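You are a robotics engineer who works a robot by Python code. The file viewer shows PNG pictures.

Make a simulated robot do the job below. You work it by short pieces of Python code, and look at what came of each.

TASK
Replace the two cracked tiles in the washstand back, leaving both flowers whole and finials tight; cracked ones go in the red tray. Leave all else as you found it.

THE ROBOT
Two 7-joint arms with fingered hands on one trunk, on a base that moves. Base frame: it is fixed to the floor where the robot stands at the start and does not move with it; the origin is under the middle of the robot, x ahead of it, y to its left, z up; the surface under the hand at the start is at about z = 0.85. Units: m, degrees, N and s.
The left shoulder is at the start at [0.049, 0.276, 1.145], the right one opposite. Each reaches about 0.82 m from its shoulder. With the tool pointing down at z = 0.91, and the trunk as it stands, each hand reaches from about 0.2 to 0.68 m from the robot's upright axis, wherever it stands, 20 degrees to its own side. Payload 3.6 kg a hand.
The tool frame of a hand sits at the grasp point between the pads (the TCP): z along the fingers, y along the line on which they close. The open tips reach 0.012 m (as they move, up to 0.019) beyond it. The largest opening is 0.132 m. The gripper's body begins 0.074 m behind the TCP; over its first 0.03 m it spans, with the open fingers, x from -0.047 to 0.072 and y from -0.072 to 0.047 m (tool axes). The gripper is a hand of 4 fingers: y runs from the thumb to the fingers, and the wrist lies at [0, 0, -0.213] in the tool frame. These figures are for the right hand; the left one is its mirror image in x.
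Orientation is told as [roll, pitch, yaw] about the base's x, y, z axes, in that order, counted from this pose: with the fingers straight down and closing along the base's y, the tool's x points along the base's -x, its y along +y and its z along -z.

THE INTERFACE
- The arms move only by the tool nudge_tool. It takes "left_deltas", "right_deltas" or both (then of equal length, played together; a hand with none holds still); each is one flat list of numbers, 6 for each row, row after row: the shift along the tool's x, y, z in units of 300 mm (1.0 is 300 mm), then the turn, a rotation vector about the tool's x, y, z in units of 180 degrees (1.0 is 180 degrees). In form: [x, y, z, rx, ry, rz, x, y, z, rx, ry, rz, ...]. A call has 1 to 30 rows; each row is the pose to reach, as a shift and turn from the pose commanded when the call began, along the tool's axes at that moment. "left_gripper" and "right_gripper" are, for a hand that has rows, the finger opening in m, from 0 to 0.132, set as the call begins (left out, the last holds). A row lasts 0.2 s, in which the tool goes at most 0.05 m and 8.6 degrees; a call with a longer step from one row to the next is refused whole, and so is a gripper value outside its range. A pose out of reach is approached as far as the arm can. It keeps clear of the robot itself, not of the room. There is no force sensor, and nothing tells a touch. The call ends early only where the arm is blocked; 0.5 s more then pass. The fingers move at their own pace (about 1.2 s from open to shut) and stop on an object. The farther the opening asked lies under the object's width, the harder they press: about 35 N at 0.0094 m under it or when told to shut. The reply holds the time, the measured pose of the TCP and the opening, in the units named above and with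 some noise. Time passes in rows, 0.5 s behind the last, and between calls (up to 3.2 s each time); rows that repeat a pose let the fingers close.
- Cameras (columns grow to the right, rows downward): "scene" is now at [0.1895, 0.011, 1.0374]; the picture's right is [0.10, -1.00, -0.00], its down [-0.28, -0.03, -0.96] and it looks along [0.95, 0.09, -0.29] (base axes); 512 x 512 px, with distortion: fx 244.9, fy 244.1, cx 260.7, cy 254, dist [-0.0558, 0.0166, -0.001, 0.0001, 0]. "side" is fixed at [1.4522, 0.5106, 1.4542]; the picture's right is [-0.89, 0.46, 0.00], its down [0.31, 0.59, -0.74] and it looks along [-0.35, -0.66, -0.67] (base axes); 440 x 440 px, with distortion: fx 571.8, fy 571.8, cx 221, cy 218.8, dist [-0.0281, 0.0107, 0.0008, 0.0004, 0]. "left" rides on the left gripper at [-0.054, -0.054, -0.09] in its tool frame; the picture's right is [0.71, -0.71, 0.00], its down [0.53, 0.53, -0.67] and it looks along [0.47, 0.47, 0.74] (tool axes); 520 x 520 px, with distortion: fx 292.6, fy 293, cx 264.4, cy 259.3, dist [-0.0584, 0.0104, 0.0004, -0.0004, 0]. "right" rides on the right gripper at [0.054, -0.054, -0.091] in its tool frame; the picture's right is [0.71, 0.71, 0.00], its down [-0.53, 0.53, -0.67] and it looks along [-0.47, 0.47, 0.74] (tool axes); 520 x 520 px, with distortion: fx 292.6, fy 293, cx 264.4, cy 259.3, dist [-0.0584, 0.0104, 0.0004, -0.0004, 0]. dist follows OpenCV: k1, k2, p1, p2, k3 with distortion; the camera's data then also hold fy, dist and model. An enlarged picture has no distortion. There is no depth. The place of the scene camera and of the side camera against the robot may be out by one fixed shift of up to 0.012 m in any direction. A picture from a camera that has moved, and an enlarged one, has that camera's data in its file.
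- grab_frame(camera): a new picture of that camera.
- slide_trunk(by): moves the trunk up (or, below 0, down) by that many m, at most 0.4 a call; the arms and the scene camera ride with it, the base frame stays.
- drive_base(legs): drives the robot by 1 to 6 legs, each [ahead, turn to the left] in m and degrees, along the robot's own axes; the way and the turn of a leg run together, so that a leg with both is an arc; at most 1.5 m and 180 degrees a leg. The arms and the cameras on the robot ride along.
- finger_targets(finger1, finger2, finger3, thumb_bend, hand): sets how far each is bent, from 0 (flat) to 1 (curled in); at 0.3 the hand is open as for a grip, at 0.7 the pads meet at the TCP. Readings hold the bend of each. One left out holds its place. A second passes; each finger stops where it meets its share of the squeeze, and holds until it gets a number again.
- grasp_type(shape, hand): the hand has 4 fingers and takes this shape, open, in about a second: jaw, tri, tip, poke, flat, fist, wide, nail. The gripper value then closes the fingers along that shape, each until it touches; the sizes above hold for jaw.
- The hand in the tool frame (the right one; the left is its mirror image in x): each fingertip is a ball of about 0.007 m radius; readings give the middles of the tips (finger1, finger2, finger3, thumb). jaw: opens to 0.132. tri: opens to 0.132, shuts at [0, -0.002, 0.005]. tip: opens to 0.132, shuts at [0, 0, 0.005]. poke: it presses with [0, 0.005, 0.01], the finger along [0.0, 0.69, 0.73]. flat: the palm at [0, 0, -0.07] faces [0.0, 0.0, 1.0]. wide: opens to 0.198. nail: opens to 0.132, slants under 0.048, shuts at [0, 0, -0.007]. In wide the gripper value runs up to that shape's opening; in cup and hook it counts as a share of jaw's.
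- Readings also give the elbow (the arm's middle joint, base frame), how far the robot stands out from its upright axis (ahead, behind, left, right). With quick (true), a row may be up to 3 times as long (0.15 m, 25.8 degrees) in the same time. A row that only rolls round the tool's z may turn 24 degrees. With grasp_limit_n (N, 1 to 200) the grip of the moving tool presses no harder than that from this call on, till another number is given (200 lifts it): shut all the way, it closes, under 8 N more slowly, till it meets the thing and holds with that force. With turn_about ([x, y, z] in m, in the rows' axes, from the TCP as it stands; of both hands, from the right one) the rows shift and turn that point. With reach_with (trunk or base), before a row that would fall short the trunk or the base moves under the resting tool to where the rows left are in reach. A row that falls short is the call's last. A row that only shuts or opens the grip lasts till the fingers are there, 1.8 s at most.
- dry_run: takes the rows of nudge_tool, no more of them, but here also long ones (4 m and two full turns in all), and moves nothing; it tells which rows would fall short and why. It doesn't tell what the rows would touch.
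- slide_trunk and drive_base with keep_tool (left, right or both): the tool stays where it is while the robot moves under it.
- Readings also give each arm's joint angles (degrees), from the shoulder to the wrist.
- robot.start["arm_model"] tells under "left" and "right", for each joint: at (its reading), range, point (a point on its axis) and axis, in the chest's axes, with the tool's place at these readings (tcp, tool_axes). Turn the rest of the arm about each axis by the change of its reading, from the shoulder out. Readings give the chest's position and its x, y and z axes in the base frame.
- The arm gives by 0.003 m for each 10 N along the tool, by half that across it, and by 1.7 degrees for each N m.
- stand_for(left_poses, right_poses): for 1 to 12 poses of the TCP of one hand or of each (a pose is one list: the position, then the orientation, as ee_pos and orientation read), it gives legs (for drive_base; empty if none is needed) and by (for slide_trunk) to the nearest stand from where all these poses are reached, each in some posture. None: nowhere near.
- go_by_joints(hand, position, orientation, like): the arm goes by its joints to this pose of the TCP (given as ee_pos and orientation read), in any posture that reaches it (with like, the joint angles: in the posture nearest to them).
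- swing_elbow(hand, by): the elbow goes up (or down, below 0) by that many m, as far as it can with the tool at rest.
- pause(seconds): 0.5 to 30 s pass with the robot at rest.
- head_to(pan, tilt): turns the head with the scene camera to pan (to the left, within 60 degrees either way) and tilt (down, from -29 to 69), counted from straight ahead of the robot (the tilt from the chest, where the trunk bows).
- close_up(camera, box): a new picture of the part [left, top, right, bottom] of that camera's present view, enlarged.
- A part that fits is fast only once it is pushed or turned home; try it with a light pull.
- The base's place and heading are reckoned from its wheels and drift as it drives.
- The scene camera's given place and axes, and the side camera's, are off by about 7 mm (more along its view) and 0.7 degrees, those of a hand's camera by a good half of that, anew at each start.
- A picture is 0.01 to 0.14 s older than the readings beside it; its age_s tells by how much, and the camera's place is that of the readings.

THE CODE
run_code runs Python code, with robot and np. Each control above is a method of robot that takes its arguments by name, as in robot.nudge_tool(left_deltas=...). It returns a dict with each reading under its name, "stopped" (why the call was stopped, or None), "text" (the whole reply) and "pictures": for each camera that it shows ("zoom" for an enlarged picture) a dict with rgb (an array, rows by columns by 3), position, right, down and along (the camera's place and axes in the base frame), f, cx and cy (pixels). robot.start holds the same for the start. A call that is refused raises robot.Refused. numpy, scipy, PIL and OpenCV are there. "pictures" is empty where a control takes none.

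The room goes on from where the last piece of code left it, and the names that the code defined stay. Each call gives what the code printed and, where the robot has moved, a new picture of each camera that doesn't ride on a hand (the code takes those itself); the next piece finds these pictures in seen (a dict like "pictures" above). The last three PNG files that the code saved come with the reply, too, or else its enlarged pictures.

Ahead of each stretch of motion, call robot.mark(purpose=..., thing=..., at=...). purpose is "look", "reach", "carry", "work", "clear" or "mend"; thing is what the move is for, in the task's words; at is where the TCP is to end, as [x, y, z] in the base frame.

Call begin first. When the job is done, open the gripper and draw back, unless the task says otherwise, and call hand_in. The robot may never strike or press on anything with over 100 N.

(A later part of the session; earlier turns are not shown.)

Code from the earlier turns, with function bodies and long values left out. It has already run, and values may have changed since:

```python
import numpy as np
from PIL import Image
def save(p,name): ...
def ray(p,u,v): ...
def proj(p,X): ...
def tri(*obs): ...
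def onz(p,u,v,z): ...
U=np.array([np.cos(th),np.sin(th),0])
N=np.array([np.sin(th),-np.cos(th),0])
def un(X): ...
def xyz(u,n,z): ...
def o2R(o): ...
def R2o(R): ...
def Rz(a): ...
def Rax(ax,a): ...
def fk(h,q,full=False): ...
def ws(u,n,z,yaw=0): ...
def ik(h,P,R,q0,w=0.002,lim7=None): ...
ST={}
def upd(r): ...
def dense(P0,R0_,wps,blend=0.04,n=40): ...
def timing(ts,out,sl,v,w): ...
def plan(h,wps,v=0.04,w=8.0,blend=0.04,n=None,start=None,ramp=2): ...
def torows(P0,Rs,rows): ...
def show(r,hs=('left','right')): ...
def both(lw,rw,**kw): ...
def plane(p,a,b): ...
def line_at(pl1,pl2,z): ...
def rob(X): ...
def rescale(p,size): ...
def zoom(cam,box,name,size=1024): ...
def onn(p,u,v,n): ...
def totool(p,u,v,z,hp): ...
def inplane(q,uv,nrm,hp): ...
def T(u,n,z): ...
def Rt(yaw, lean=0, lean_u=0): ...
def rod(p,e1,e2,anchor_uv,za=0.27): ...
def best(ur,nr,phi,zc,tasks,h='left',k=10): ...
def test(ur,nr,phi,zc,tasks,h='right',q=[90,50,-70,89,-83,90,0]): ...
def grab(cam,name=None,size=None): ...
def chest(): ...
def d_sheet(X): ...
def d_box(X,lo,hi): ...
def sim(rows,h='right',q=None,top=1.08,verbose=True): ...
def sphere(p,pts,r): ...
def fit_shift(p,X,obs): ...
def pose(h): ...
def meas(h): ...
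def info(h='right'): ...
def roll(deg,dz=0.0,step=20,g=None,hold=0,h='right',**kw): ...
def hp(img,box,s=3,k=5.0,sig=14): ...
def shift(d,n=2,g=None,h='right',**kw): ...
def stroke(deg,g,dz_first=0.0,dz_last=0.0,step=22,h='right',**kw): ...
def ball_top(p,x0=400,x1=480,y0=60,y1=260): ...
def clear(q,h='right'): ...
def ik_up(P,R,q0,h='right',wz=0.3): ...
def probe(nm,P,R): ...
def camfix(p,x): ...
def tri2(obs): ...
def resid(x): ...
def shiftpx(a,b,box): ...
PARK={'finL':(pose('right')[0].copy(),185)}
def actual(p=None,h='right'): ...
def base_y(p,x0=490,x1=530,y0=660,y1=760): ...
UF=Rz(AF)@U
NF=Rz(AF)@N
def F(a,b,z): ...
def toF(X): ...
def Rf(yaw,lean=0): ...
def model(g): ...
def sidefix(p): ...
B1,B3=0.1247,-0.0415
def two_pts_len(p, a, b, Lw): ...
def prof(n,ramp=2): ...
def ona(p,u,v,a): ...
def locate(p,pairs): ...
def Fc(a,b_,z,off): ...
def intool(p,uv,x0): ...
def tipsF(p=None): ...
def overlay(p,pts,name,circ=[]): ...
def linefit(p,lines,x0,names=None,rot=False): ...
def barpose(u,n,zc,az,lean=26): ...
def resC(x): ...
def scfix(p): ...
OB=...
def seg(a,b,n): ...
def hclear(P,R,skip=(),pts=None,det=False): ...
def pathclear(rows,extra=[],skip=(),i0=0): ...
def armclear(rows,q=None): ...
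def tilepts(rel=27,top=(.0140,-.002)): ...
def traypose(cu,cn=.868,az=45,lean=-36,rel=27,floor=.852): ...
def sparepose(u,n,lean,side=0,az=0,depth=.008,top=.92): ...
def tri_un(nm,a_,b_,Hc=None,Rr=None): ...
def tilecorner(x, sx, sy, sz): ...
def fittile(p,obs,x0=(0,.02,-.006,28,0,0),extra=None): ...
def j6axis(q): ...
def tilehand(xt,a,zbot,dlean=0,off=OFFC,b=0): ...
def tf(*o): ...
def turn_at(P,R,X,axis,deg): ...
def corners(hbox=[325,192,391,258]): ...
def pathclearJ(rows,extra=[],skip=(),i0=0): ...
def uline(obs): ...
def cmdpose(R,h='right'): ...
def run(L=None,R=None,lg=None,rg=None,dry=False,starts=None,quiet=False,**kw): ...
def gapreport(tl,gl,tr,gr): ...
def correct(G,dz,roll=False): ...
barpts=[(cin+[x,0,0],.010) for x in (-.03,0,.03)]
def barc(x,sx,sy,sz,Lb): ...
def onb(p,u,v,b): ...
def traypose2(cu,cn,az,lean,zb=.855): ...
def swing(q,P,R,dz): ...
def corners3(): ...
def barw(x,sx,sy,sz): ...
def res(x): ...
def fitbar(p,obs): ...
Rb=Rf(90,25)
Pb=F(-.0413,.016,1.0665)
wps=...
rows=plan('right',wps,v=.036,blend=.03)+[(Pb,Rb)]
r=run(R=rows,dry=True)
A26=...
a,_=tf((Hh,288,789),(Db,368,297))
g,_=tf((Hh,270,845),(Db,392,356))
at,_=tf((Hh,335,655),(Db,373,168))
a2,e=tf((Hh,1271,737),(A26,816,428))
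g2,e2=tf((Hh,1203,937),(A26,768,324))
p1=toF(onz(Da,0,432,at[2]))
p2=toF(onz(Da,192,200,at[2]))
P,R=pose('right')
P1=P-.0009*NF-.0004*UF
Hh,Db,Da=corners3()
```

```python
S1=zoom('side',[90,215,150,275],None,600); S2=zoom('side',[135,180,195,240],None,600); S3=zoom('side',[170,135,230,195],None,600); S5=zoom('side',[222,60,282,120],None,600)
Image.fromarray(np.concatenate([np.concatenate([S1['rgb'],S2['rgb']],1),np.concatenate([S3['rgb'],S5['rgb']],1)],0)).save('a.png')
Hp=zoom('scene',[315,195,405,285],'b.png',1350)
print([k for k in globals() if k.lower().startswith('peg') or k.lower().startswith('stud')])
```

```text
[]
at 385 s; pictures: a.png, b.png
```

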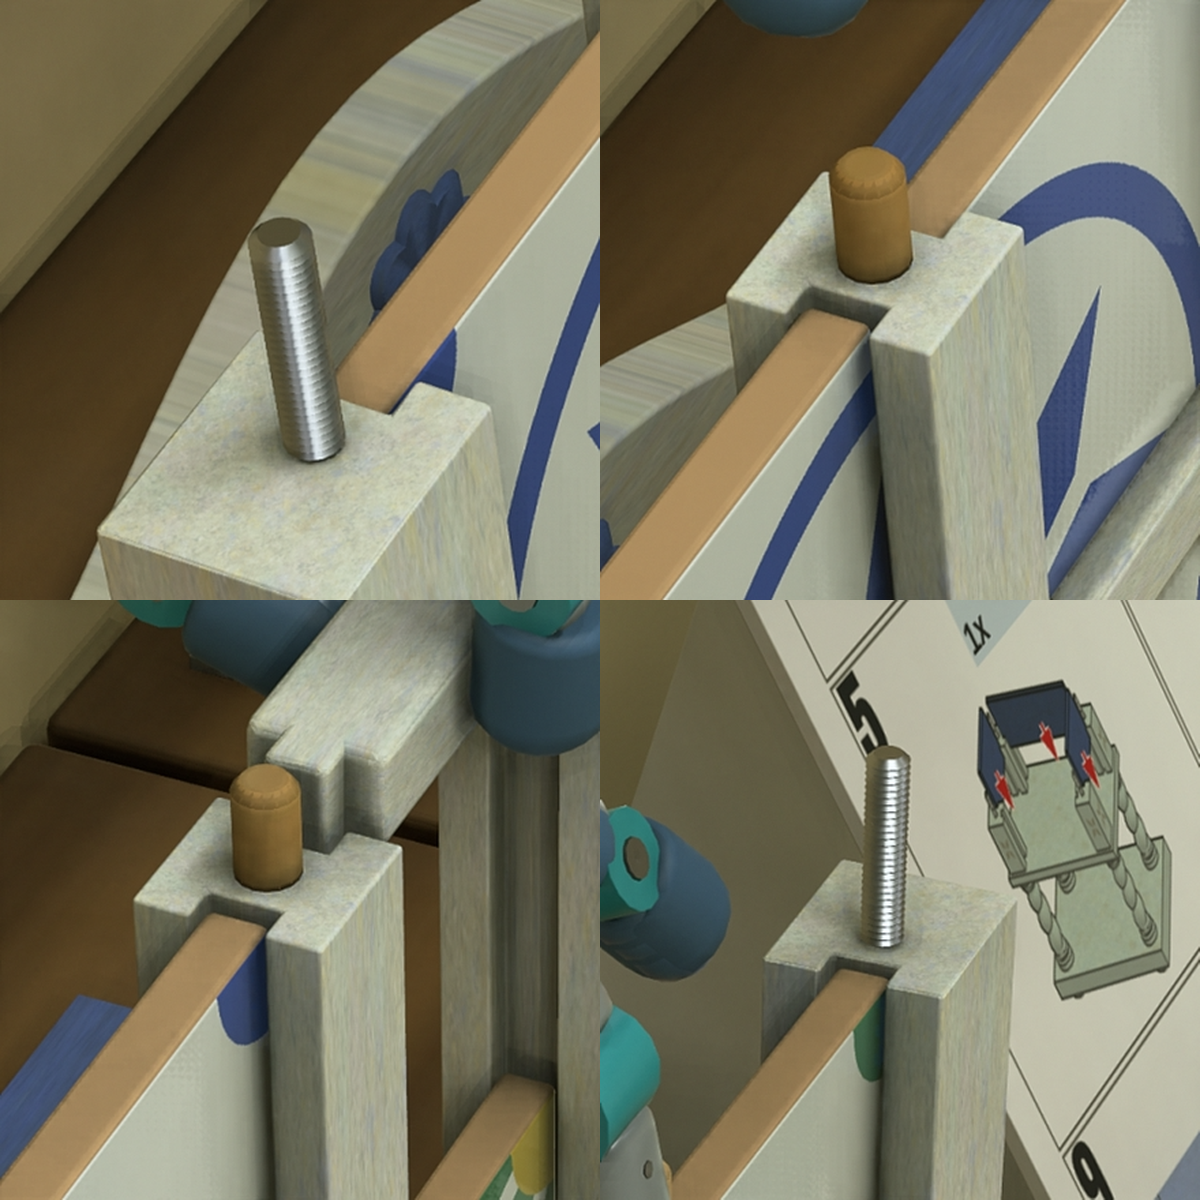

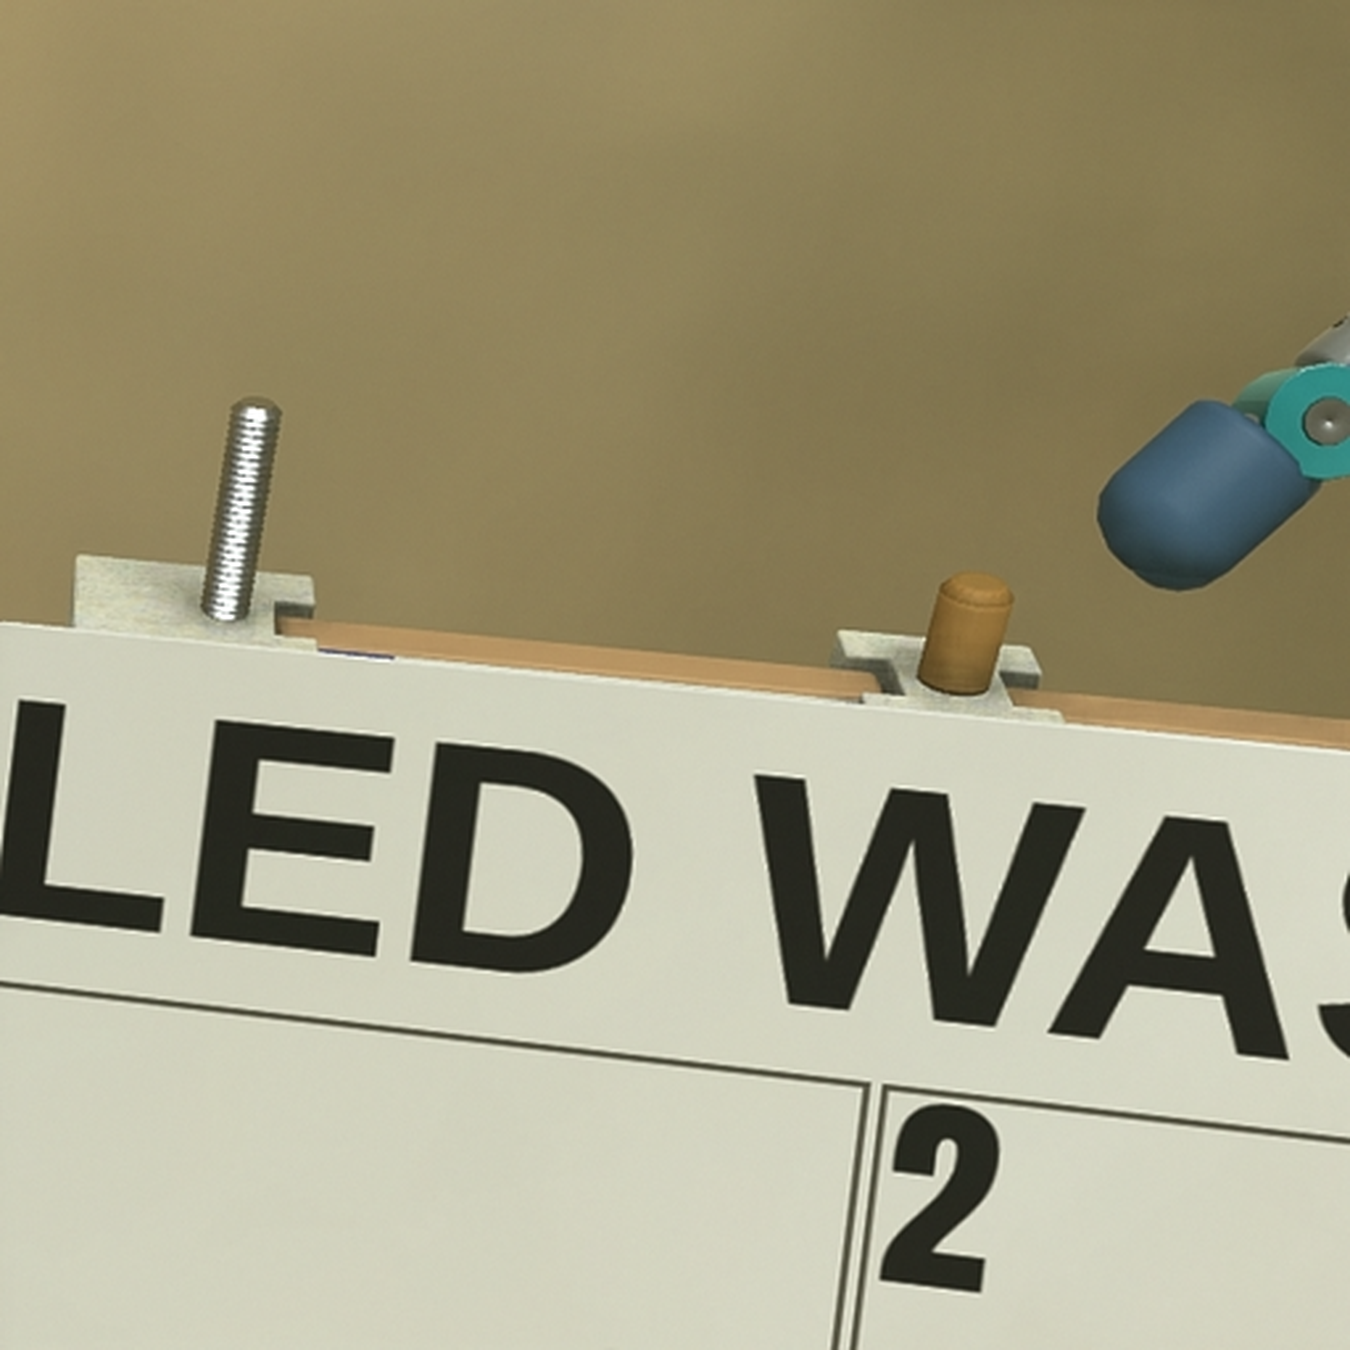

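```python
def sp(p,u,v,z=1.0565): return toF(onz(sidefix(p),u,v,z))[:2]
pl=sp(S1,391,415); pr=sp(S5,299,367); print(pl,pr)
def rel(x):
    d=(pl-pr)/np.linalg.norm(pl-pr); n_=np.array([-d[1],d[0]]); m=(pl+pr)/2; return np.array([(x-m)@d,(x-m)@n_])*1000
print('span',np.linalg.norm(pl-pr))
m1=(sp(S2,344,239)+sp(S2,288,307))/2; m2=(sp(S3,285,312)+sp(S3,330,254))/2
print('m1',rel(m1).round(1),'m2',rel(m2).round(1), 'm1 width',np.linalg.norm(sp(S2,344,239)-sp(S2,288,307)))
print('m3 right groove',rel(toF(onz(Da,437,290,1.0565))[:2]).round(1))
```

```text
[ 0.161  -0.0055] [-0.1592 -0.0054]
span 0.32023776527505127
m1 [83.2  0.3] m2 [ 0.5 -0.1] m1 width 0.01183218293275719
m3 right groove [-88.7  -0.1]
at 385 s; pictures: none, as the robot has not moved
```

```python
P,R=pose('right'); Pe=P.copy(); Pe[2]=.9805
rows=plan('right',[(Pe,R)],v=.016); print(len(rows)); run(R=rows,quiet=True); tipsF()
A28=zoom('right',[130,90,400,360],'a.png',900); D28=zoom('side',[150,100,290,240],'b.png',900)
```

```text
7
TCP [-0.0415  0.0147  0.9806] tips [[-0.1393, 0.019, 0.9918], [-0.041, -0.0157, 0.983], [0.0572, 0.0203, 0.9919], [-0.0415, 0.0126, 0.9834]]
at 387 s; pictures: scene, side, a.png, b.png
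```

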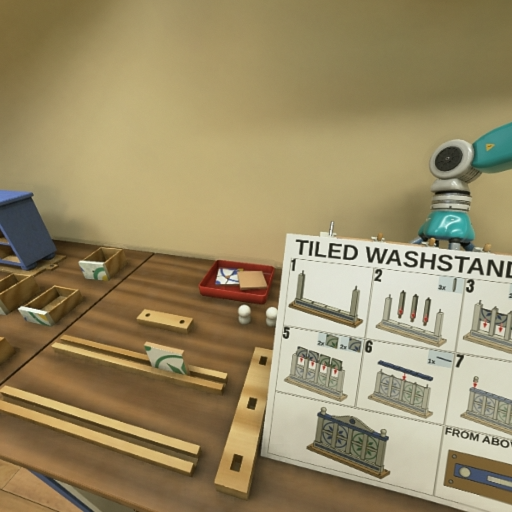

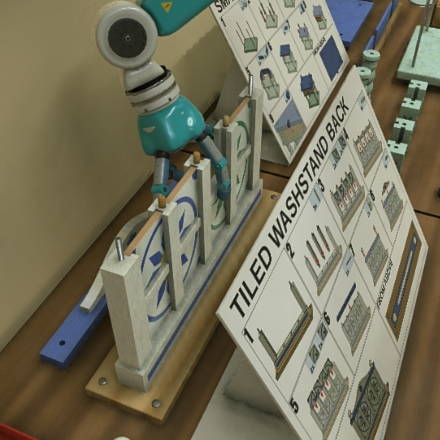

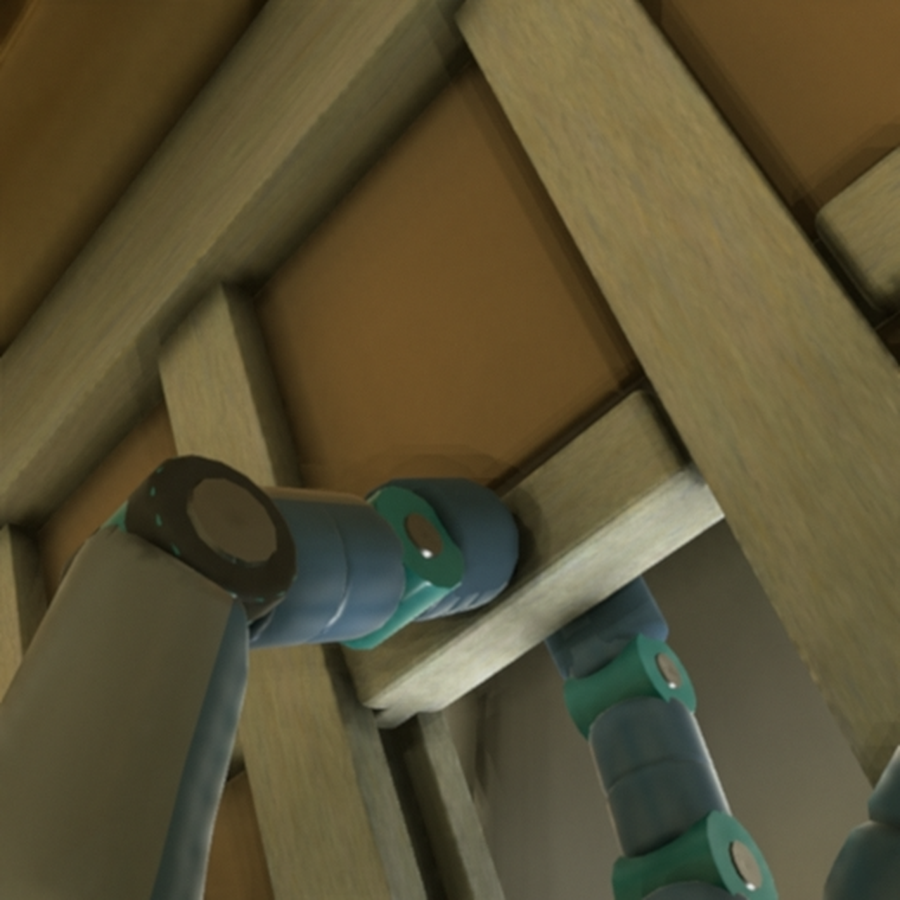

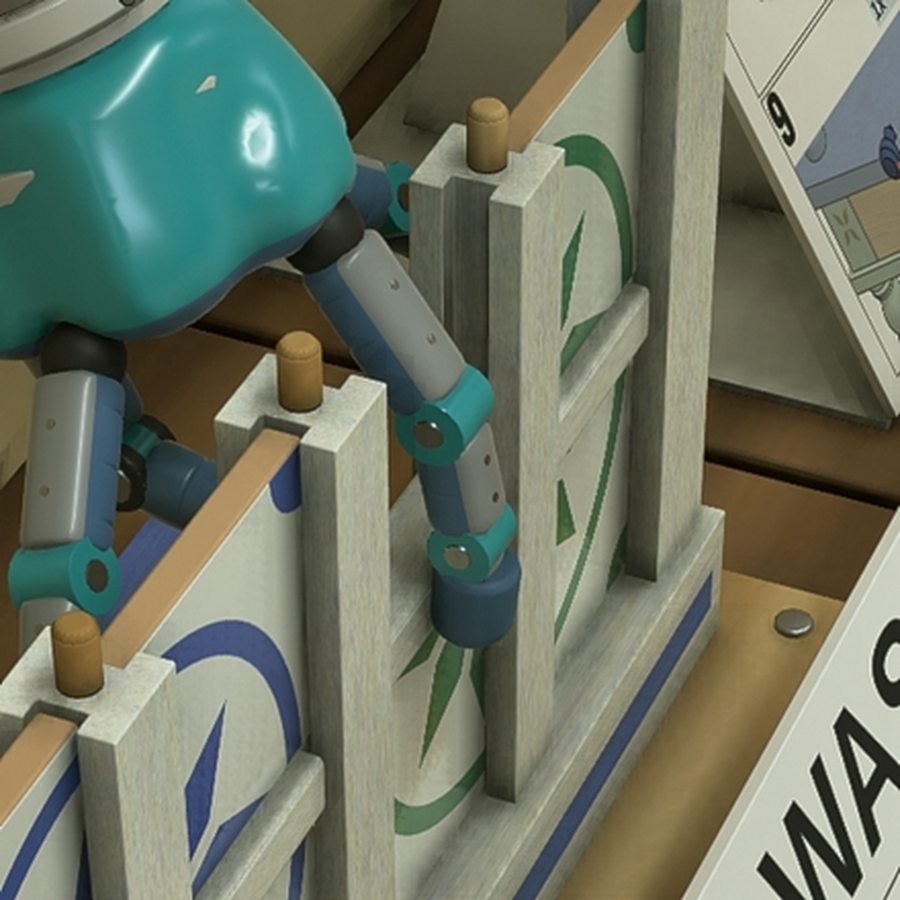

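```python
P,R=pose('right')
run(R=[(P+[0,0,-z],R) for z in (.0025,.0038)],quiet=True); tipsF()
robot.mark(purpose='clear',thing='cross bar of the green bay',at=[float(x) for x in F(B3+.001,.019,1.125)])
r=upd(robot.finger_targets(hand='right',finger2=.47)); print(ST['right_bend']); tipsF()
A29=zoom('right',[130,90,400,360],'a.png',900); D29=zoom('side',[150,100,290,240],'b.png',900)
```

```text
TCP [-0.0408  0.0147  0.9771] tips [[-0.1386, 0.019, 0.9884], [-0.0404, -0.0157, 0.9794], [0.0579, 0.0203, 0.9883], [-0.0408, 0.0126, 0.9798]]
[0.01, 0.48, 0.0, 0.74]
TCP [-0.0409  0.0149  0.9772] tips [[-0.1387, 0.0191, 0.9885], [-0.0407, -0.0264, 0.9854], [0.0578, 0.0205, 0.9885], [-0.0409, 0.0128, 0.98]]
at 389 s; pictures: scene, side, a.png, b.png
```

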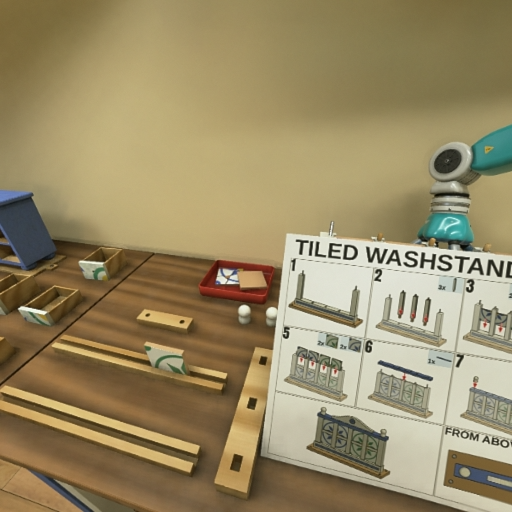

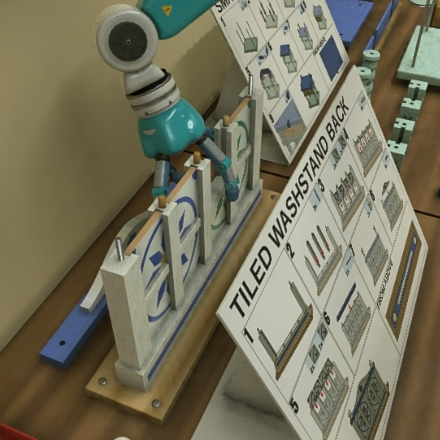

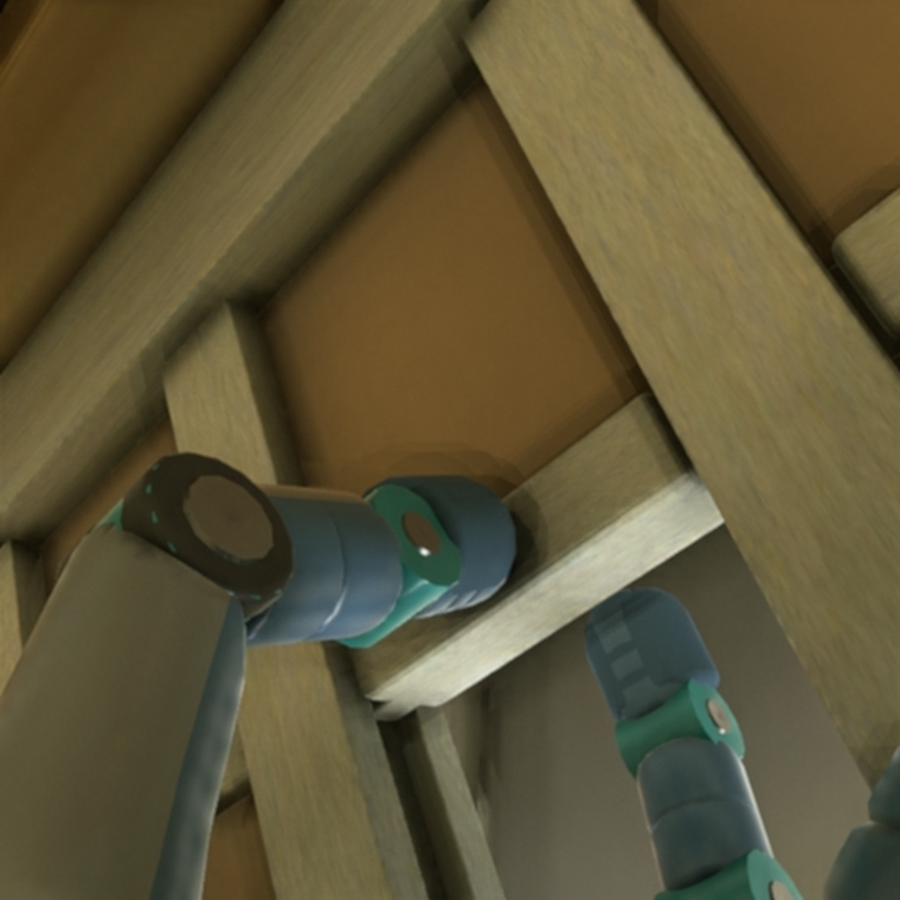

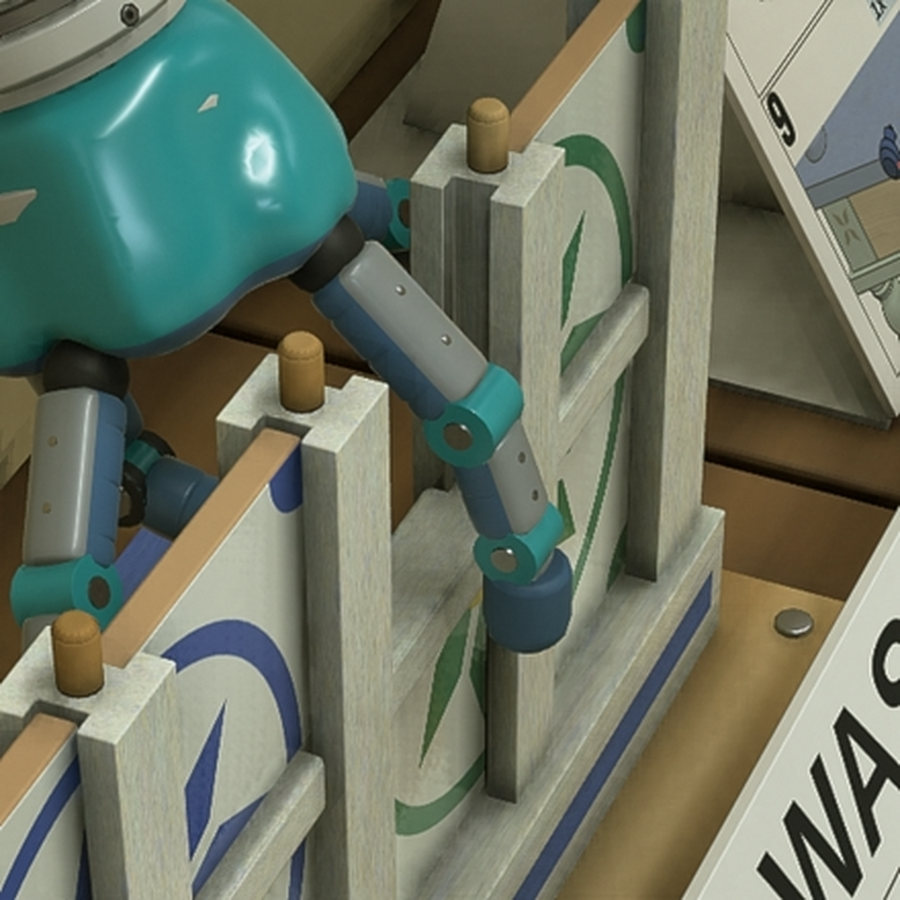

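```python
P,R=pose('right')
Pu,Ru=PARK['up3']; Pu=Pu.copy(); print(un(Pu))
first=[(P+.003*NF,R),(P+.004*NF+[0,0,.008],R)]
wps=[(F(B3+.001,.019,1.135),Rf(90,24)),(T(1.10,.785,1.14),Rf(100,14)),(T(1.30,.76,1.12),Rf(118,4)),(T(1.385,.62,1.0),Ru),(Pu+[0,0,.05],Ru),(Pu+[0,0,.018],Ru)]
rows=first+plan('right',wps,v=.042,blend=.03,start=first[-1])
k=next(i for i,(p_,_) in enumerate(rows) if p_[2]>1.125)+1; print(k,len(rows),toF(rows[k-1][0]))
print(armclear(rows),pathclear(rows[:k+7],i0=k),pathclearJ(rows,i0=k+4,skip=('up3',)))
r=run(R=rows,dry=True)
if 'every row is in reach' in r:
    run(R=rows[:k],quiet=True)
    robot.mark(purpose='reach',thing='upper green tile',at=[float(x) for x in Pu])
    run(R=rows[k:],rg=.042,quiet=True,grasp_limit_n=10); info(); print(clear(ST['right_joint angles']),ST['right_bend'])
    A30=zoom('right',[130,90,400,360],'a.png',900); H30=zoom('scene',[115,290,225,400],'b.png',900)
```

```text
[1.4    0.583  0.9175]
7 23 [-0.0164  0.0171  1.1354]
((0.044, 22), np.float64(0.0), array([  60.,   13.,  -73.,   61., -116.,   76.,   59.])) {} {}
23 rows: every row is in reach
 cmd [1.4    0.583  0.9355] meas-cmd [-0.0011  0.0045 -0.0012] cam in cmd tool [ 0.0563 -0.0567 -0.0874] along [-0.4743  0.4704  0.7442] right [ 0.7022  0.7119 -0.0026]
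 tips [[0.0278, 0.0002, 0.005], [0.0001, 0.0284, 0.0051], [-0.0283, -0.0006, 0.0055], [-0.0003, -0.0282, 0.0049]] open 0.0429 j [60.6, 13.6, -73.1, 60.9, -115.7, 75.8, 59.7]
(np.float64(0.044), array([1.12, 0.62, 1.23])) [0.57, 0.57, 0.57, 0.57]
at 395 s; pictures: scene, side, a.png, b.png
```

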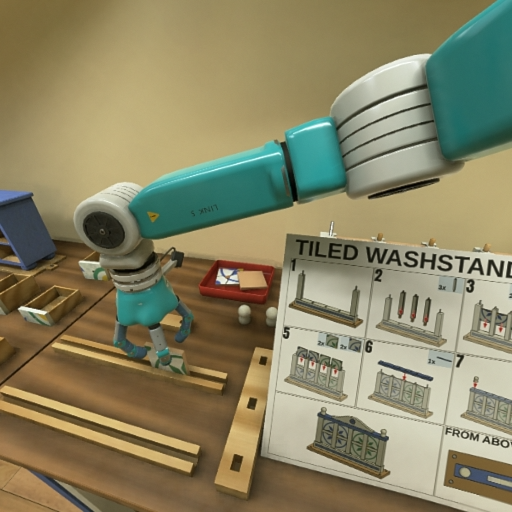

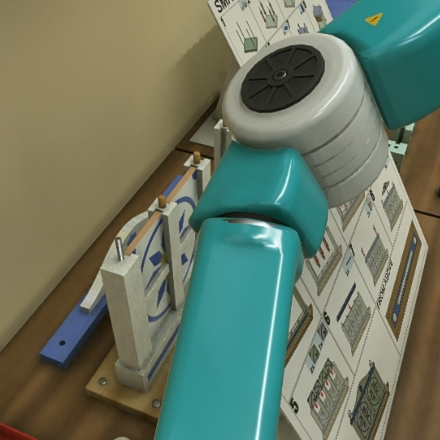

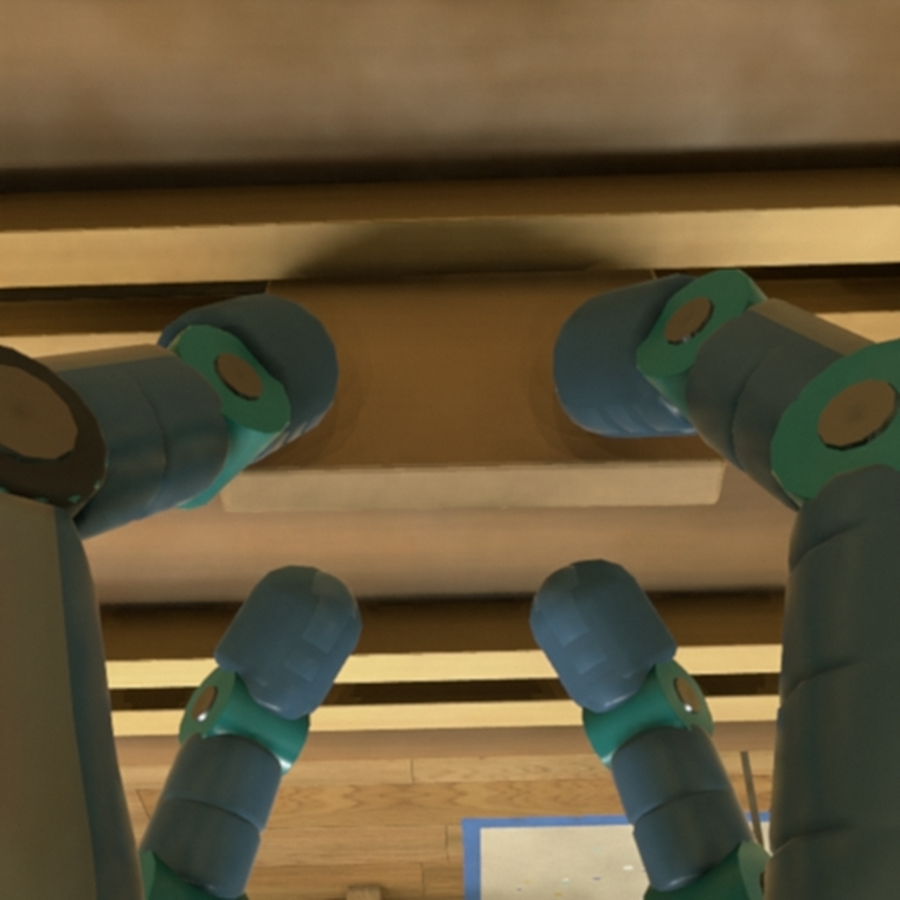

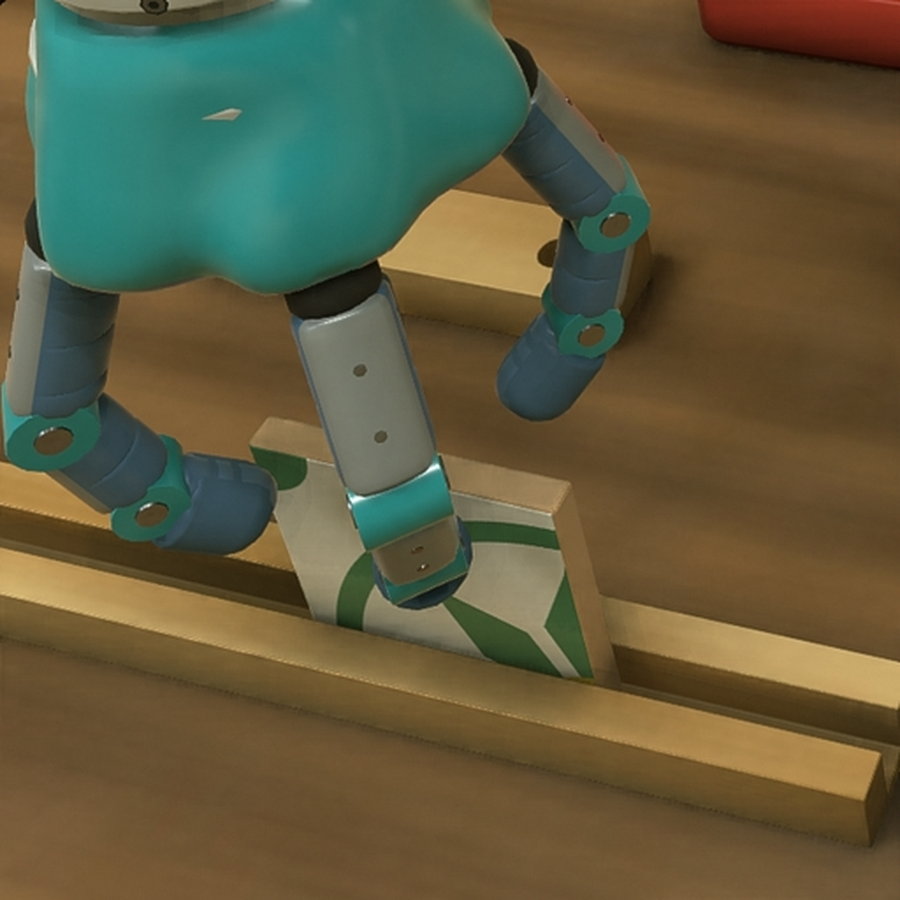

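```python
Pa,Ra=actual(A30)
a_,b_=two_pts_len(A30,(718,505),(224,513),.0688); print(un(a_),un(b_),un((a_+b_)/2))
cs=[un(onz(A30,*uv,.92)) for uv in [(724,460),(718,505),(224,513),(260,470)]]; print(np.round(cs,4))
print('TCP',un(Pa),'az',np.degrees(np.arctan2((Ra@np.array([1,1,0]))@N,-(Ra@np.array([1,1,0]))@U)))
Hs=scfix(H30); cs=[un(onz(Hs,*uv,.92)) for uv in [(268,418),(572,483),(553,514),(249,446)]]; print(np.round(cs,4),np.mean(cs,0))
```

```text
[1.3631 0.5804 0.9195] [1.4319 0.5813 0.9195] [1.3975 0.5808 0.9195]
[[1.3636 0.5883 0.92  ]
 [1.3632 0.5807 0.92  ]
 [1.4317 0.5816 0.92  ]
 [1.4255 0.5888 0.92  ]]
TCP [1.4    0.5864 0.9326] az -1.5655792918262974
[[1.4312 0.5898 0.92  ]
 [1.3614 0.5893 0.92  ]
 [1.3616 0.5819 0.92  ]
 [1.4307 0.5828 0.92  ]] [1.3962 0.5859 0.92  ]
at 395 s; pictures: none, as the robot has not moved
```

```python
Ru2=Rz(-.7)@Rt(135); Pu2=T(1.3975,.5825,.9165)
run(R=[(Pu2+[0,0,.011],Ru2),(Pu2+[0,0,.003],Ru2),(Pu2,Ru2)],quiet=True)
run(R=[(Pu2,Ru2)],rg=0.0,quiet=True,grasp_limit_n=10); info()
A31=zoom('right',[130,90,400,360],'a.png',900); H31=zoom('scene',[115,290,225,400],'b.png',900)
```

```text
cmd [1.3975 0.5825 0.9165] meas-cmd [-0.002   0.0024  0.    ] cam in cmd tool [ 0.0563 -0.0545 -0.0896] along [-0.4742  0.4646  0.7478] right [0.7033 0.7109 0.0043]
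 tips [[0.0138, -0.0008, 0.0062], [0.0004, 0.0132, 0.0061], [-0.0126, 0.0002, 0.0066], [0.0001, -0.0138, 0.0052]] open 0.0133 j [59.2, 12.8, -74.2, 59.3, -116.9, 73.5, 58.7]
at 398 s; pictures: scene, side, a.png, b.png
```

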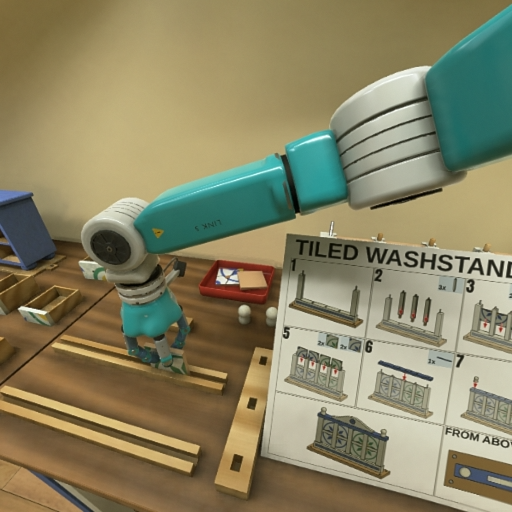

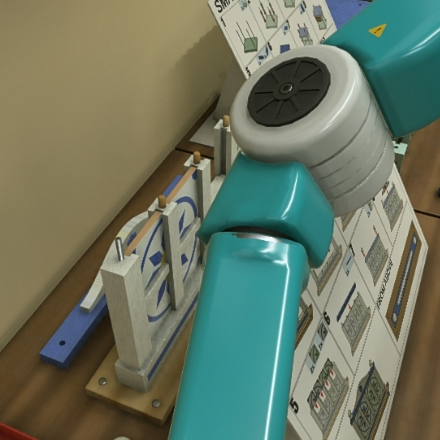

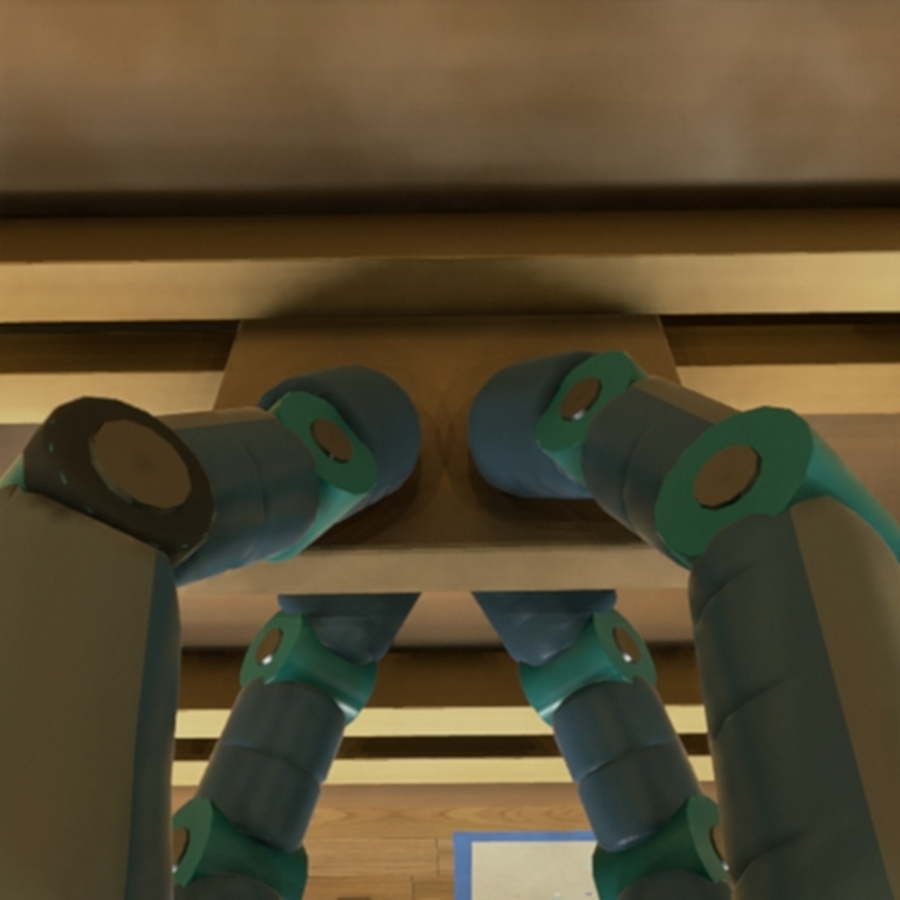

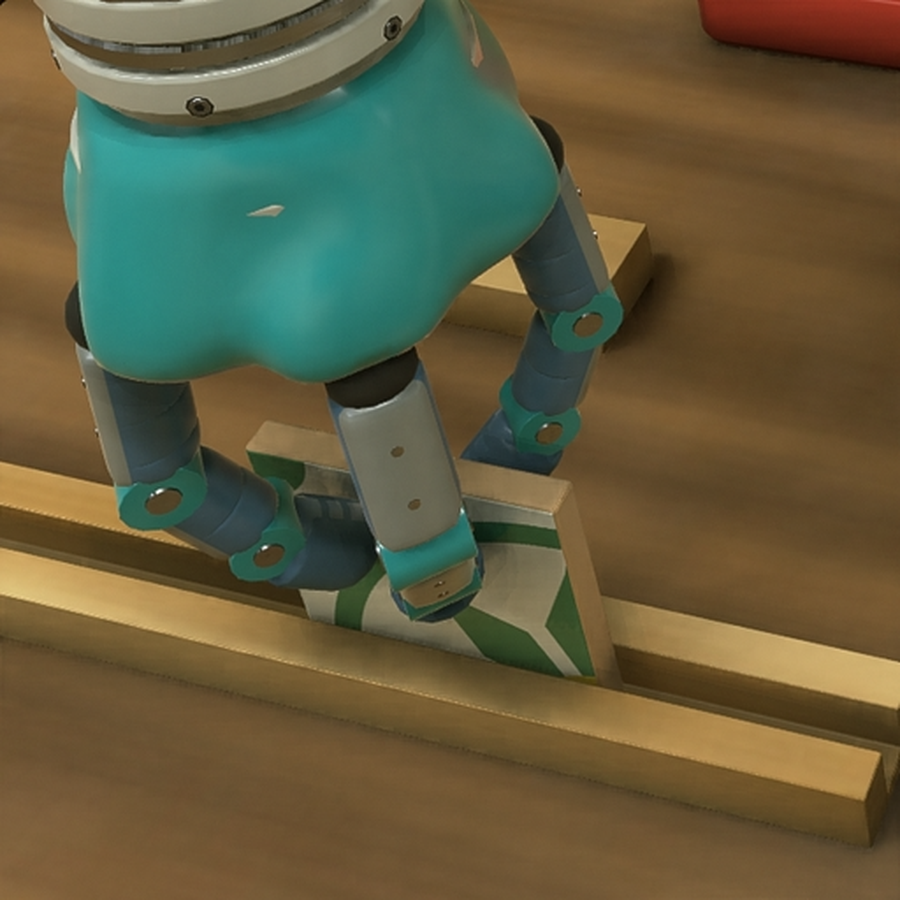

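```python
P,R=pose('right')
RU=Rf(135); Phu=F(-.0412,-.0005,1.1265)
first=[(P+[0,0,z],R) for z in (.004,.013,.027)]
wps=[(T(1.395,.59,.99),R),(T(1.37,.66,1.06),R),(T(1.30,.76,1.175),RU),(T(1.08,.778,1.18),RU),(Phu+[0,0,.05],RU),(Phu+[0,0,.004],RU)]
rows=first+plan('right',wps,v=.038,blend=.03,start=first[-1])+[(Phu,RU)]
OB.pop('up3',None)
tpu=[(np.array([s_*.0243,s_*.0243,.065]),.005) for s_ in(-1,1)]
print(len(rows),armclear(rows),pathclearJ(rows,extra=tpu,i0=3)); print([toF(p_).round(4).tolist() for p_,_ in rows[-5:]])
r=run(R=rows,dry=True)
if 'every row is in reach' in r:
    robot.mark(purpose='carry',thing='upper green tile',at=[float(x) for x in F(-.041,0,1.049)])
    run(R=rows,quiet=True); info(); tipsF()
    Hh,Db,Da=corners3(); A32=zoom('right',[130,90,400,360],'a.png',900)
```

```text
25 ((0.038, 0), np.float64(0.0), array([ 35., 110., -58., 119., -82.,  61.,  21.])) {'brack': (0.02, 3), 'frame': (-0.005, 22)}
[[-0.0037, -0.0004, 1.1775], [-0.0376, -0.0005, 1.1668], [-0.0412, -0.0005, 1.1428], [-0.0412, -0.0005, 1.1305], [-0.0412, -0.0005, 1.1265]]
25 rows: every row is in reach
 cmd [0.9438 0.7761 1.1265] meas-cmd [ 0.0004 -0.0001 -0.0005] cam in cmd tool [ 0.054  -0.055  -0.0899] along [-0.478   0.4679  0.7434] right [0.7033 0.7109 0.0048]
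 tips [[0.0111, -0.0002, 0.0052], [-0.0003, 0.0109, 0.0048], [-0.0119, -0.0008, 0.0044], [0.0, -0.0108, 0.0048]] open 0.0117 j [30.7, 110.7, -53.5, 119.1, -81.5, 61.3, 21.1]
TCP [-0.0402 -0.0001  1.1262] tips [[-0.0479, 0.0079, 1.1209], [-0.0476, -0.008, 1.1214], [-0.0312, -0.0079, 1.1219], [-0.0325, 0.0076, 1.1214]]
at 403 s; pictures: scene, side, h.png, s.png, a.png
```

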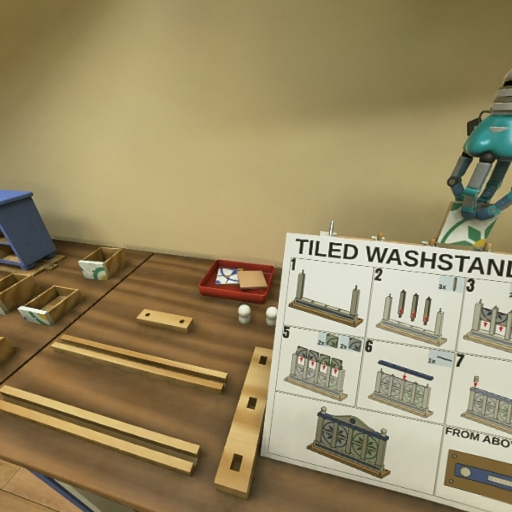

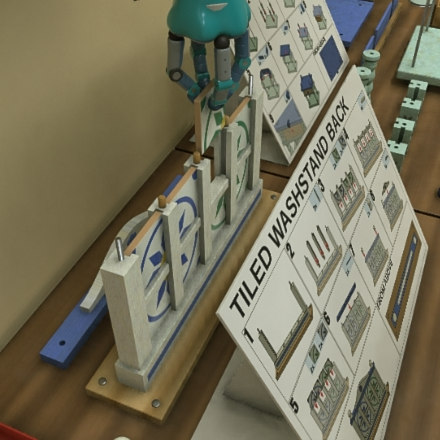

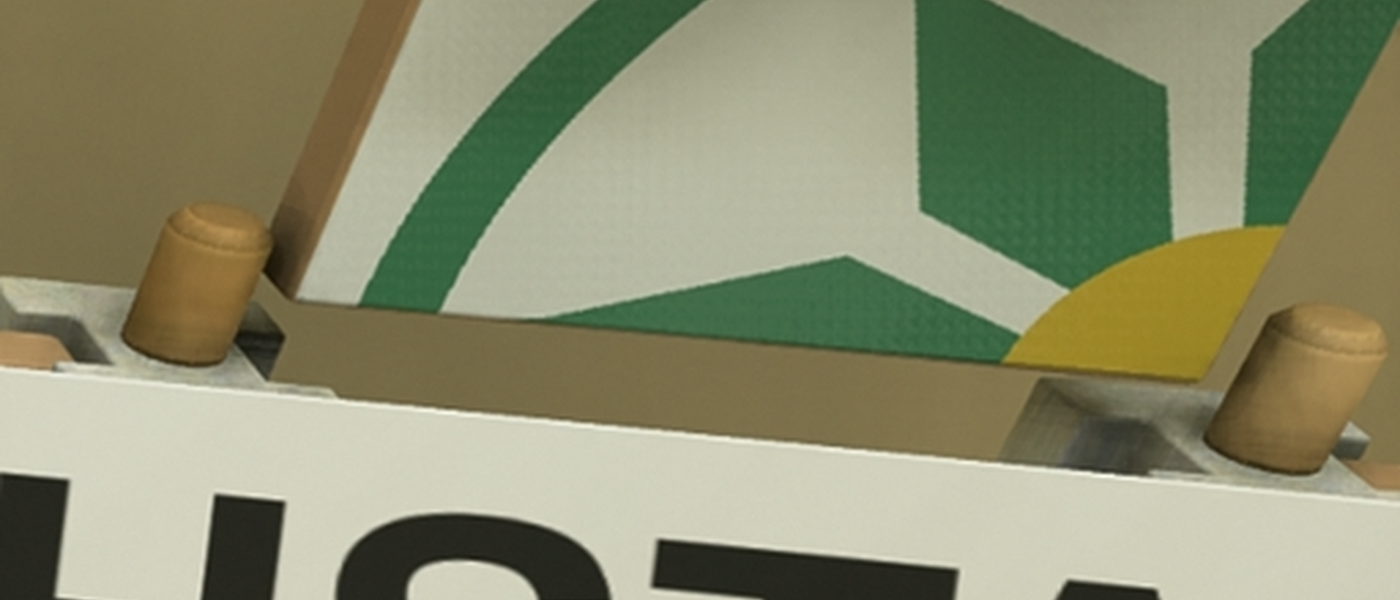

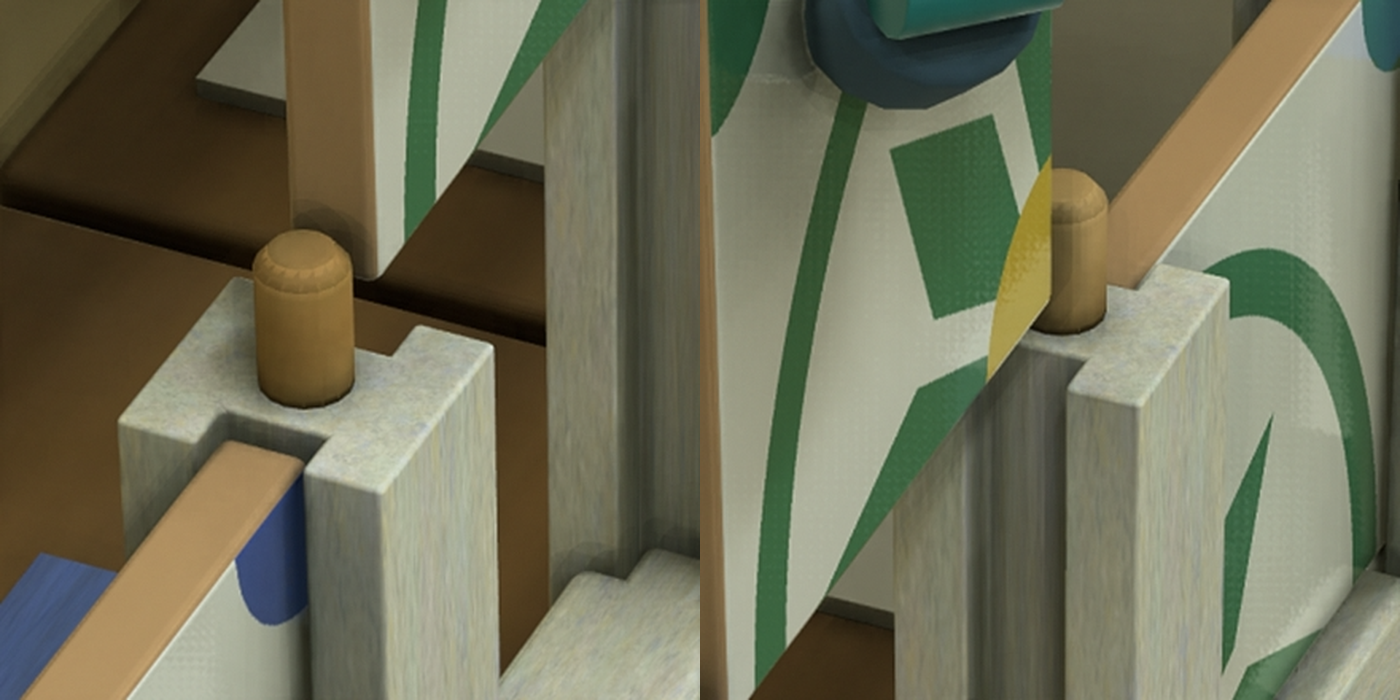

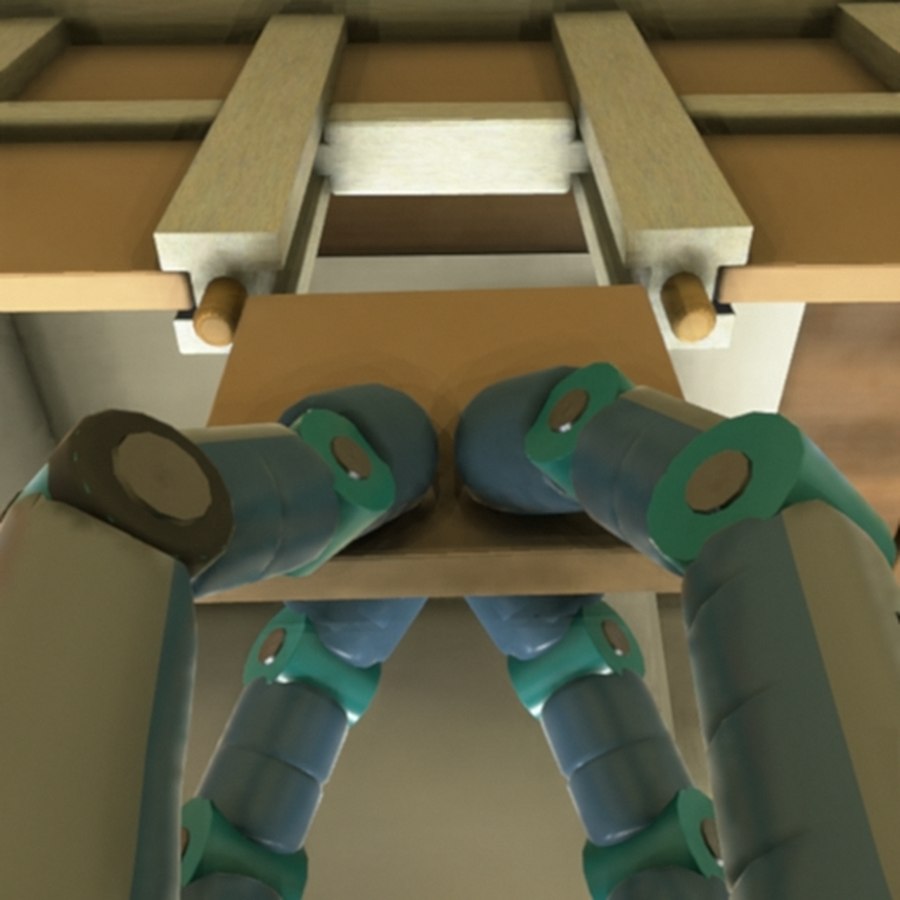

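```python
G=gapreport([(Hh,297,751),(Db,378,279)],[(Hh,271,834),(Db,392,356)],[(Hh,1200,830),(Da,350,300)],[(Hh,1212,926),(Da,388,361)])
```

```text
left [-0.0048 -0.0045  1.0642] d [0.3 0.9 7.7] right [-0.0725 -0.0038  1.0646] d [2.9 2.4 7.5]
move a -1.6 b -0.6 yaw -1.20 (left higher by 0.12 deg) play 2.7
at 403 s; pictures: none, as the robot has not moved
```

```python
correct(G,-.0048); tipsF(); Hh,Db,Da=corners3()
```

```text
TCP [-0.0431 -0.0014  1.1207] tips [[-0.0519, 0.0065, 1.116], [-0.0504, -0.0094, 1.1159], [-0.0339, -0.009, 1.1163], [-0.0356, 0.0064, 1.116]]
at 404 s; pictures: scene, side, h.png, s.png
```

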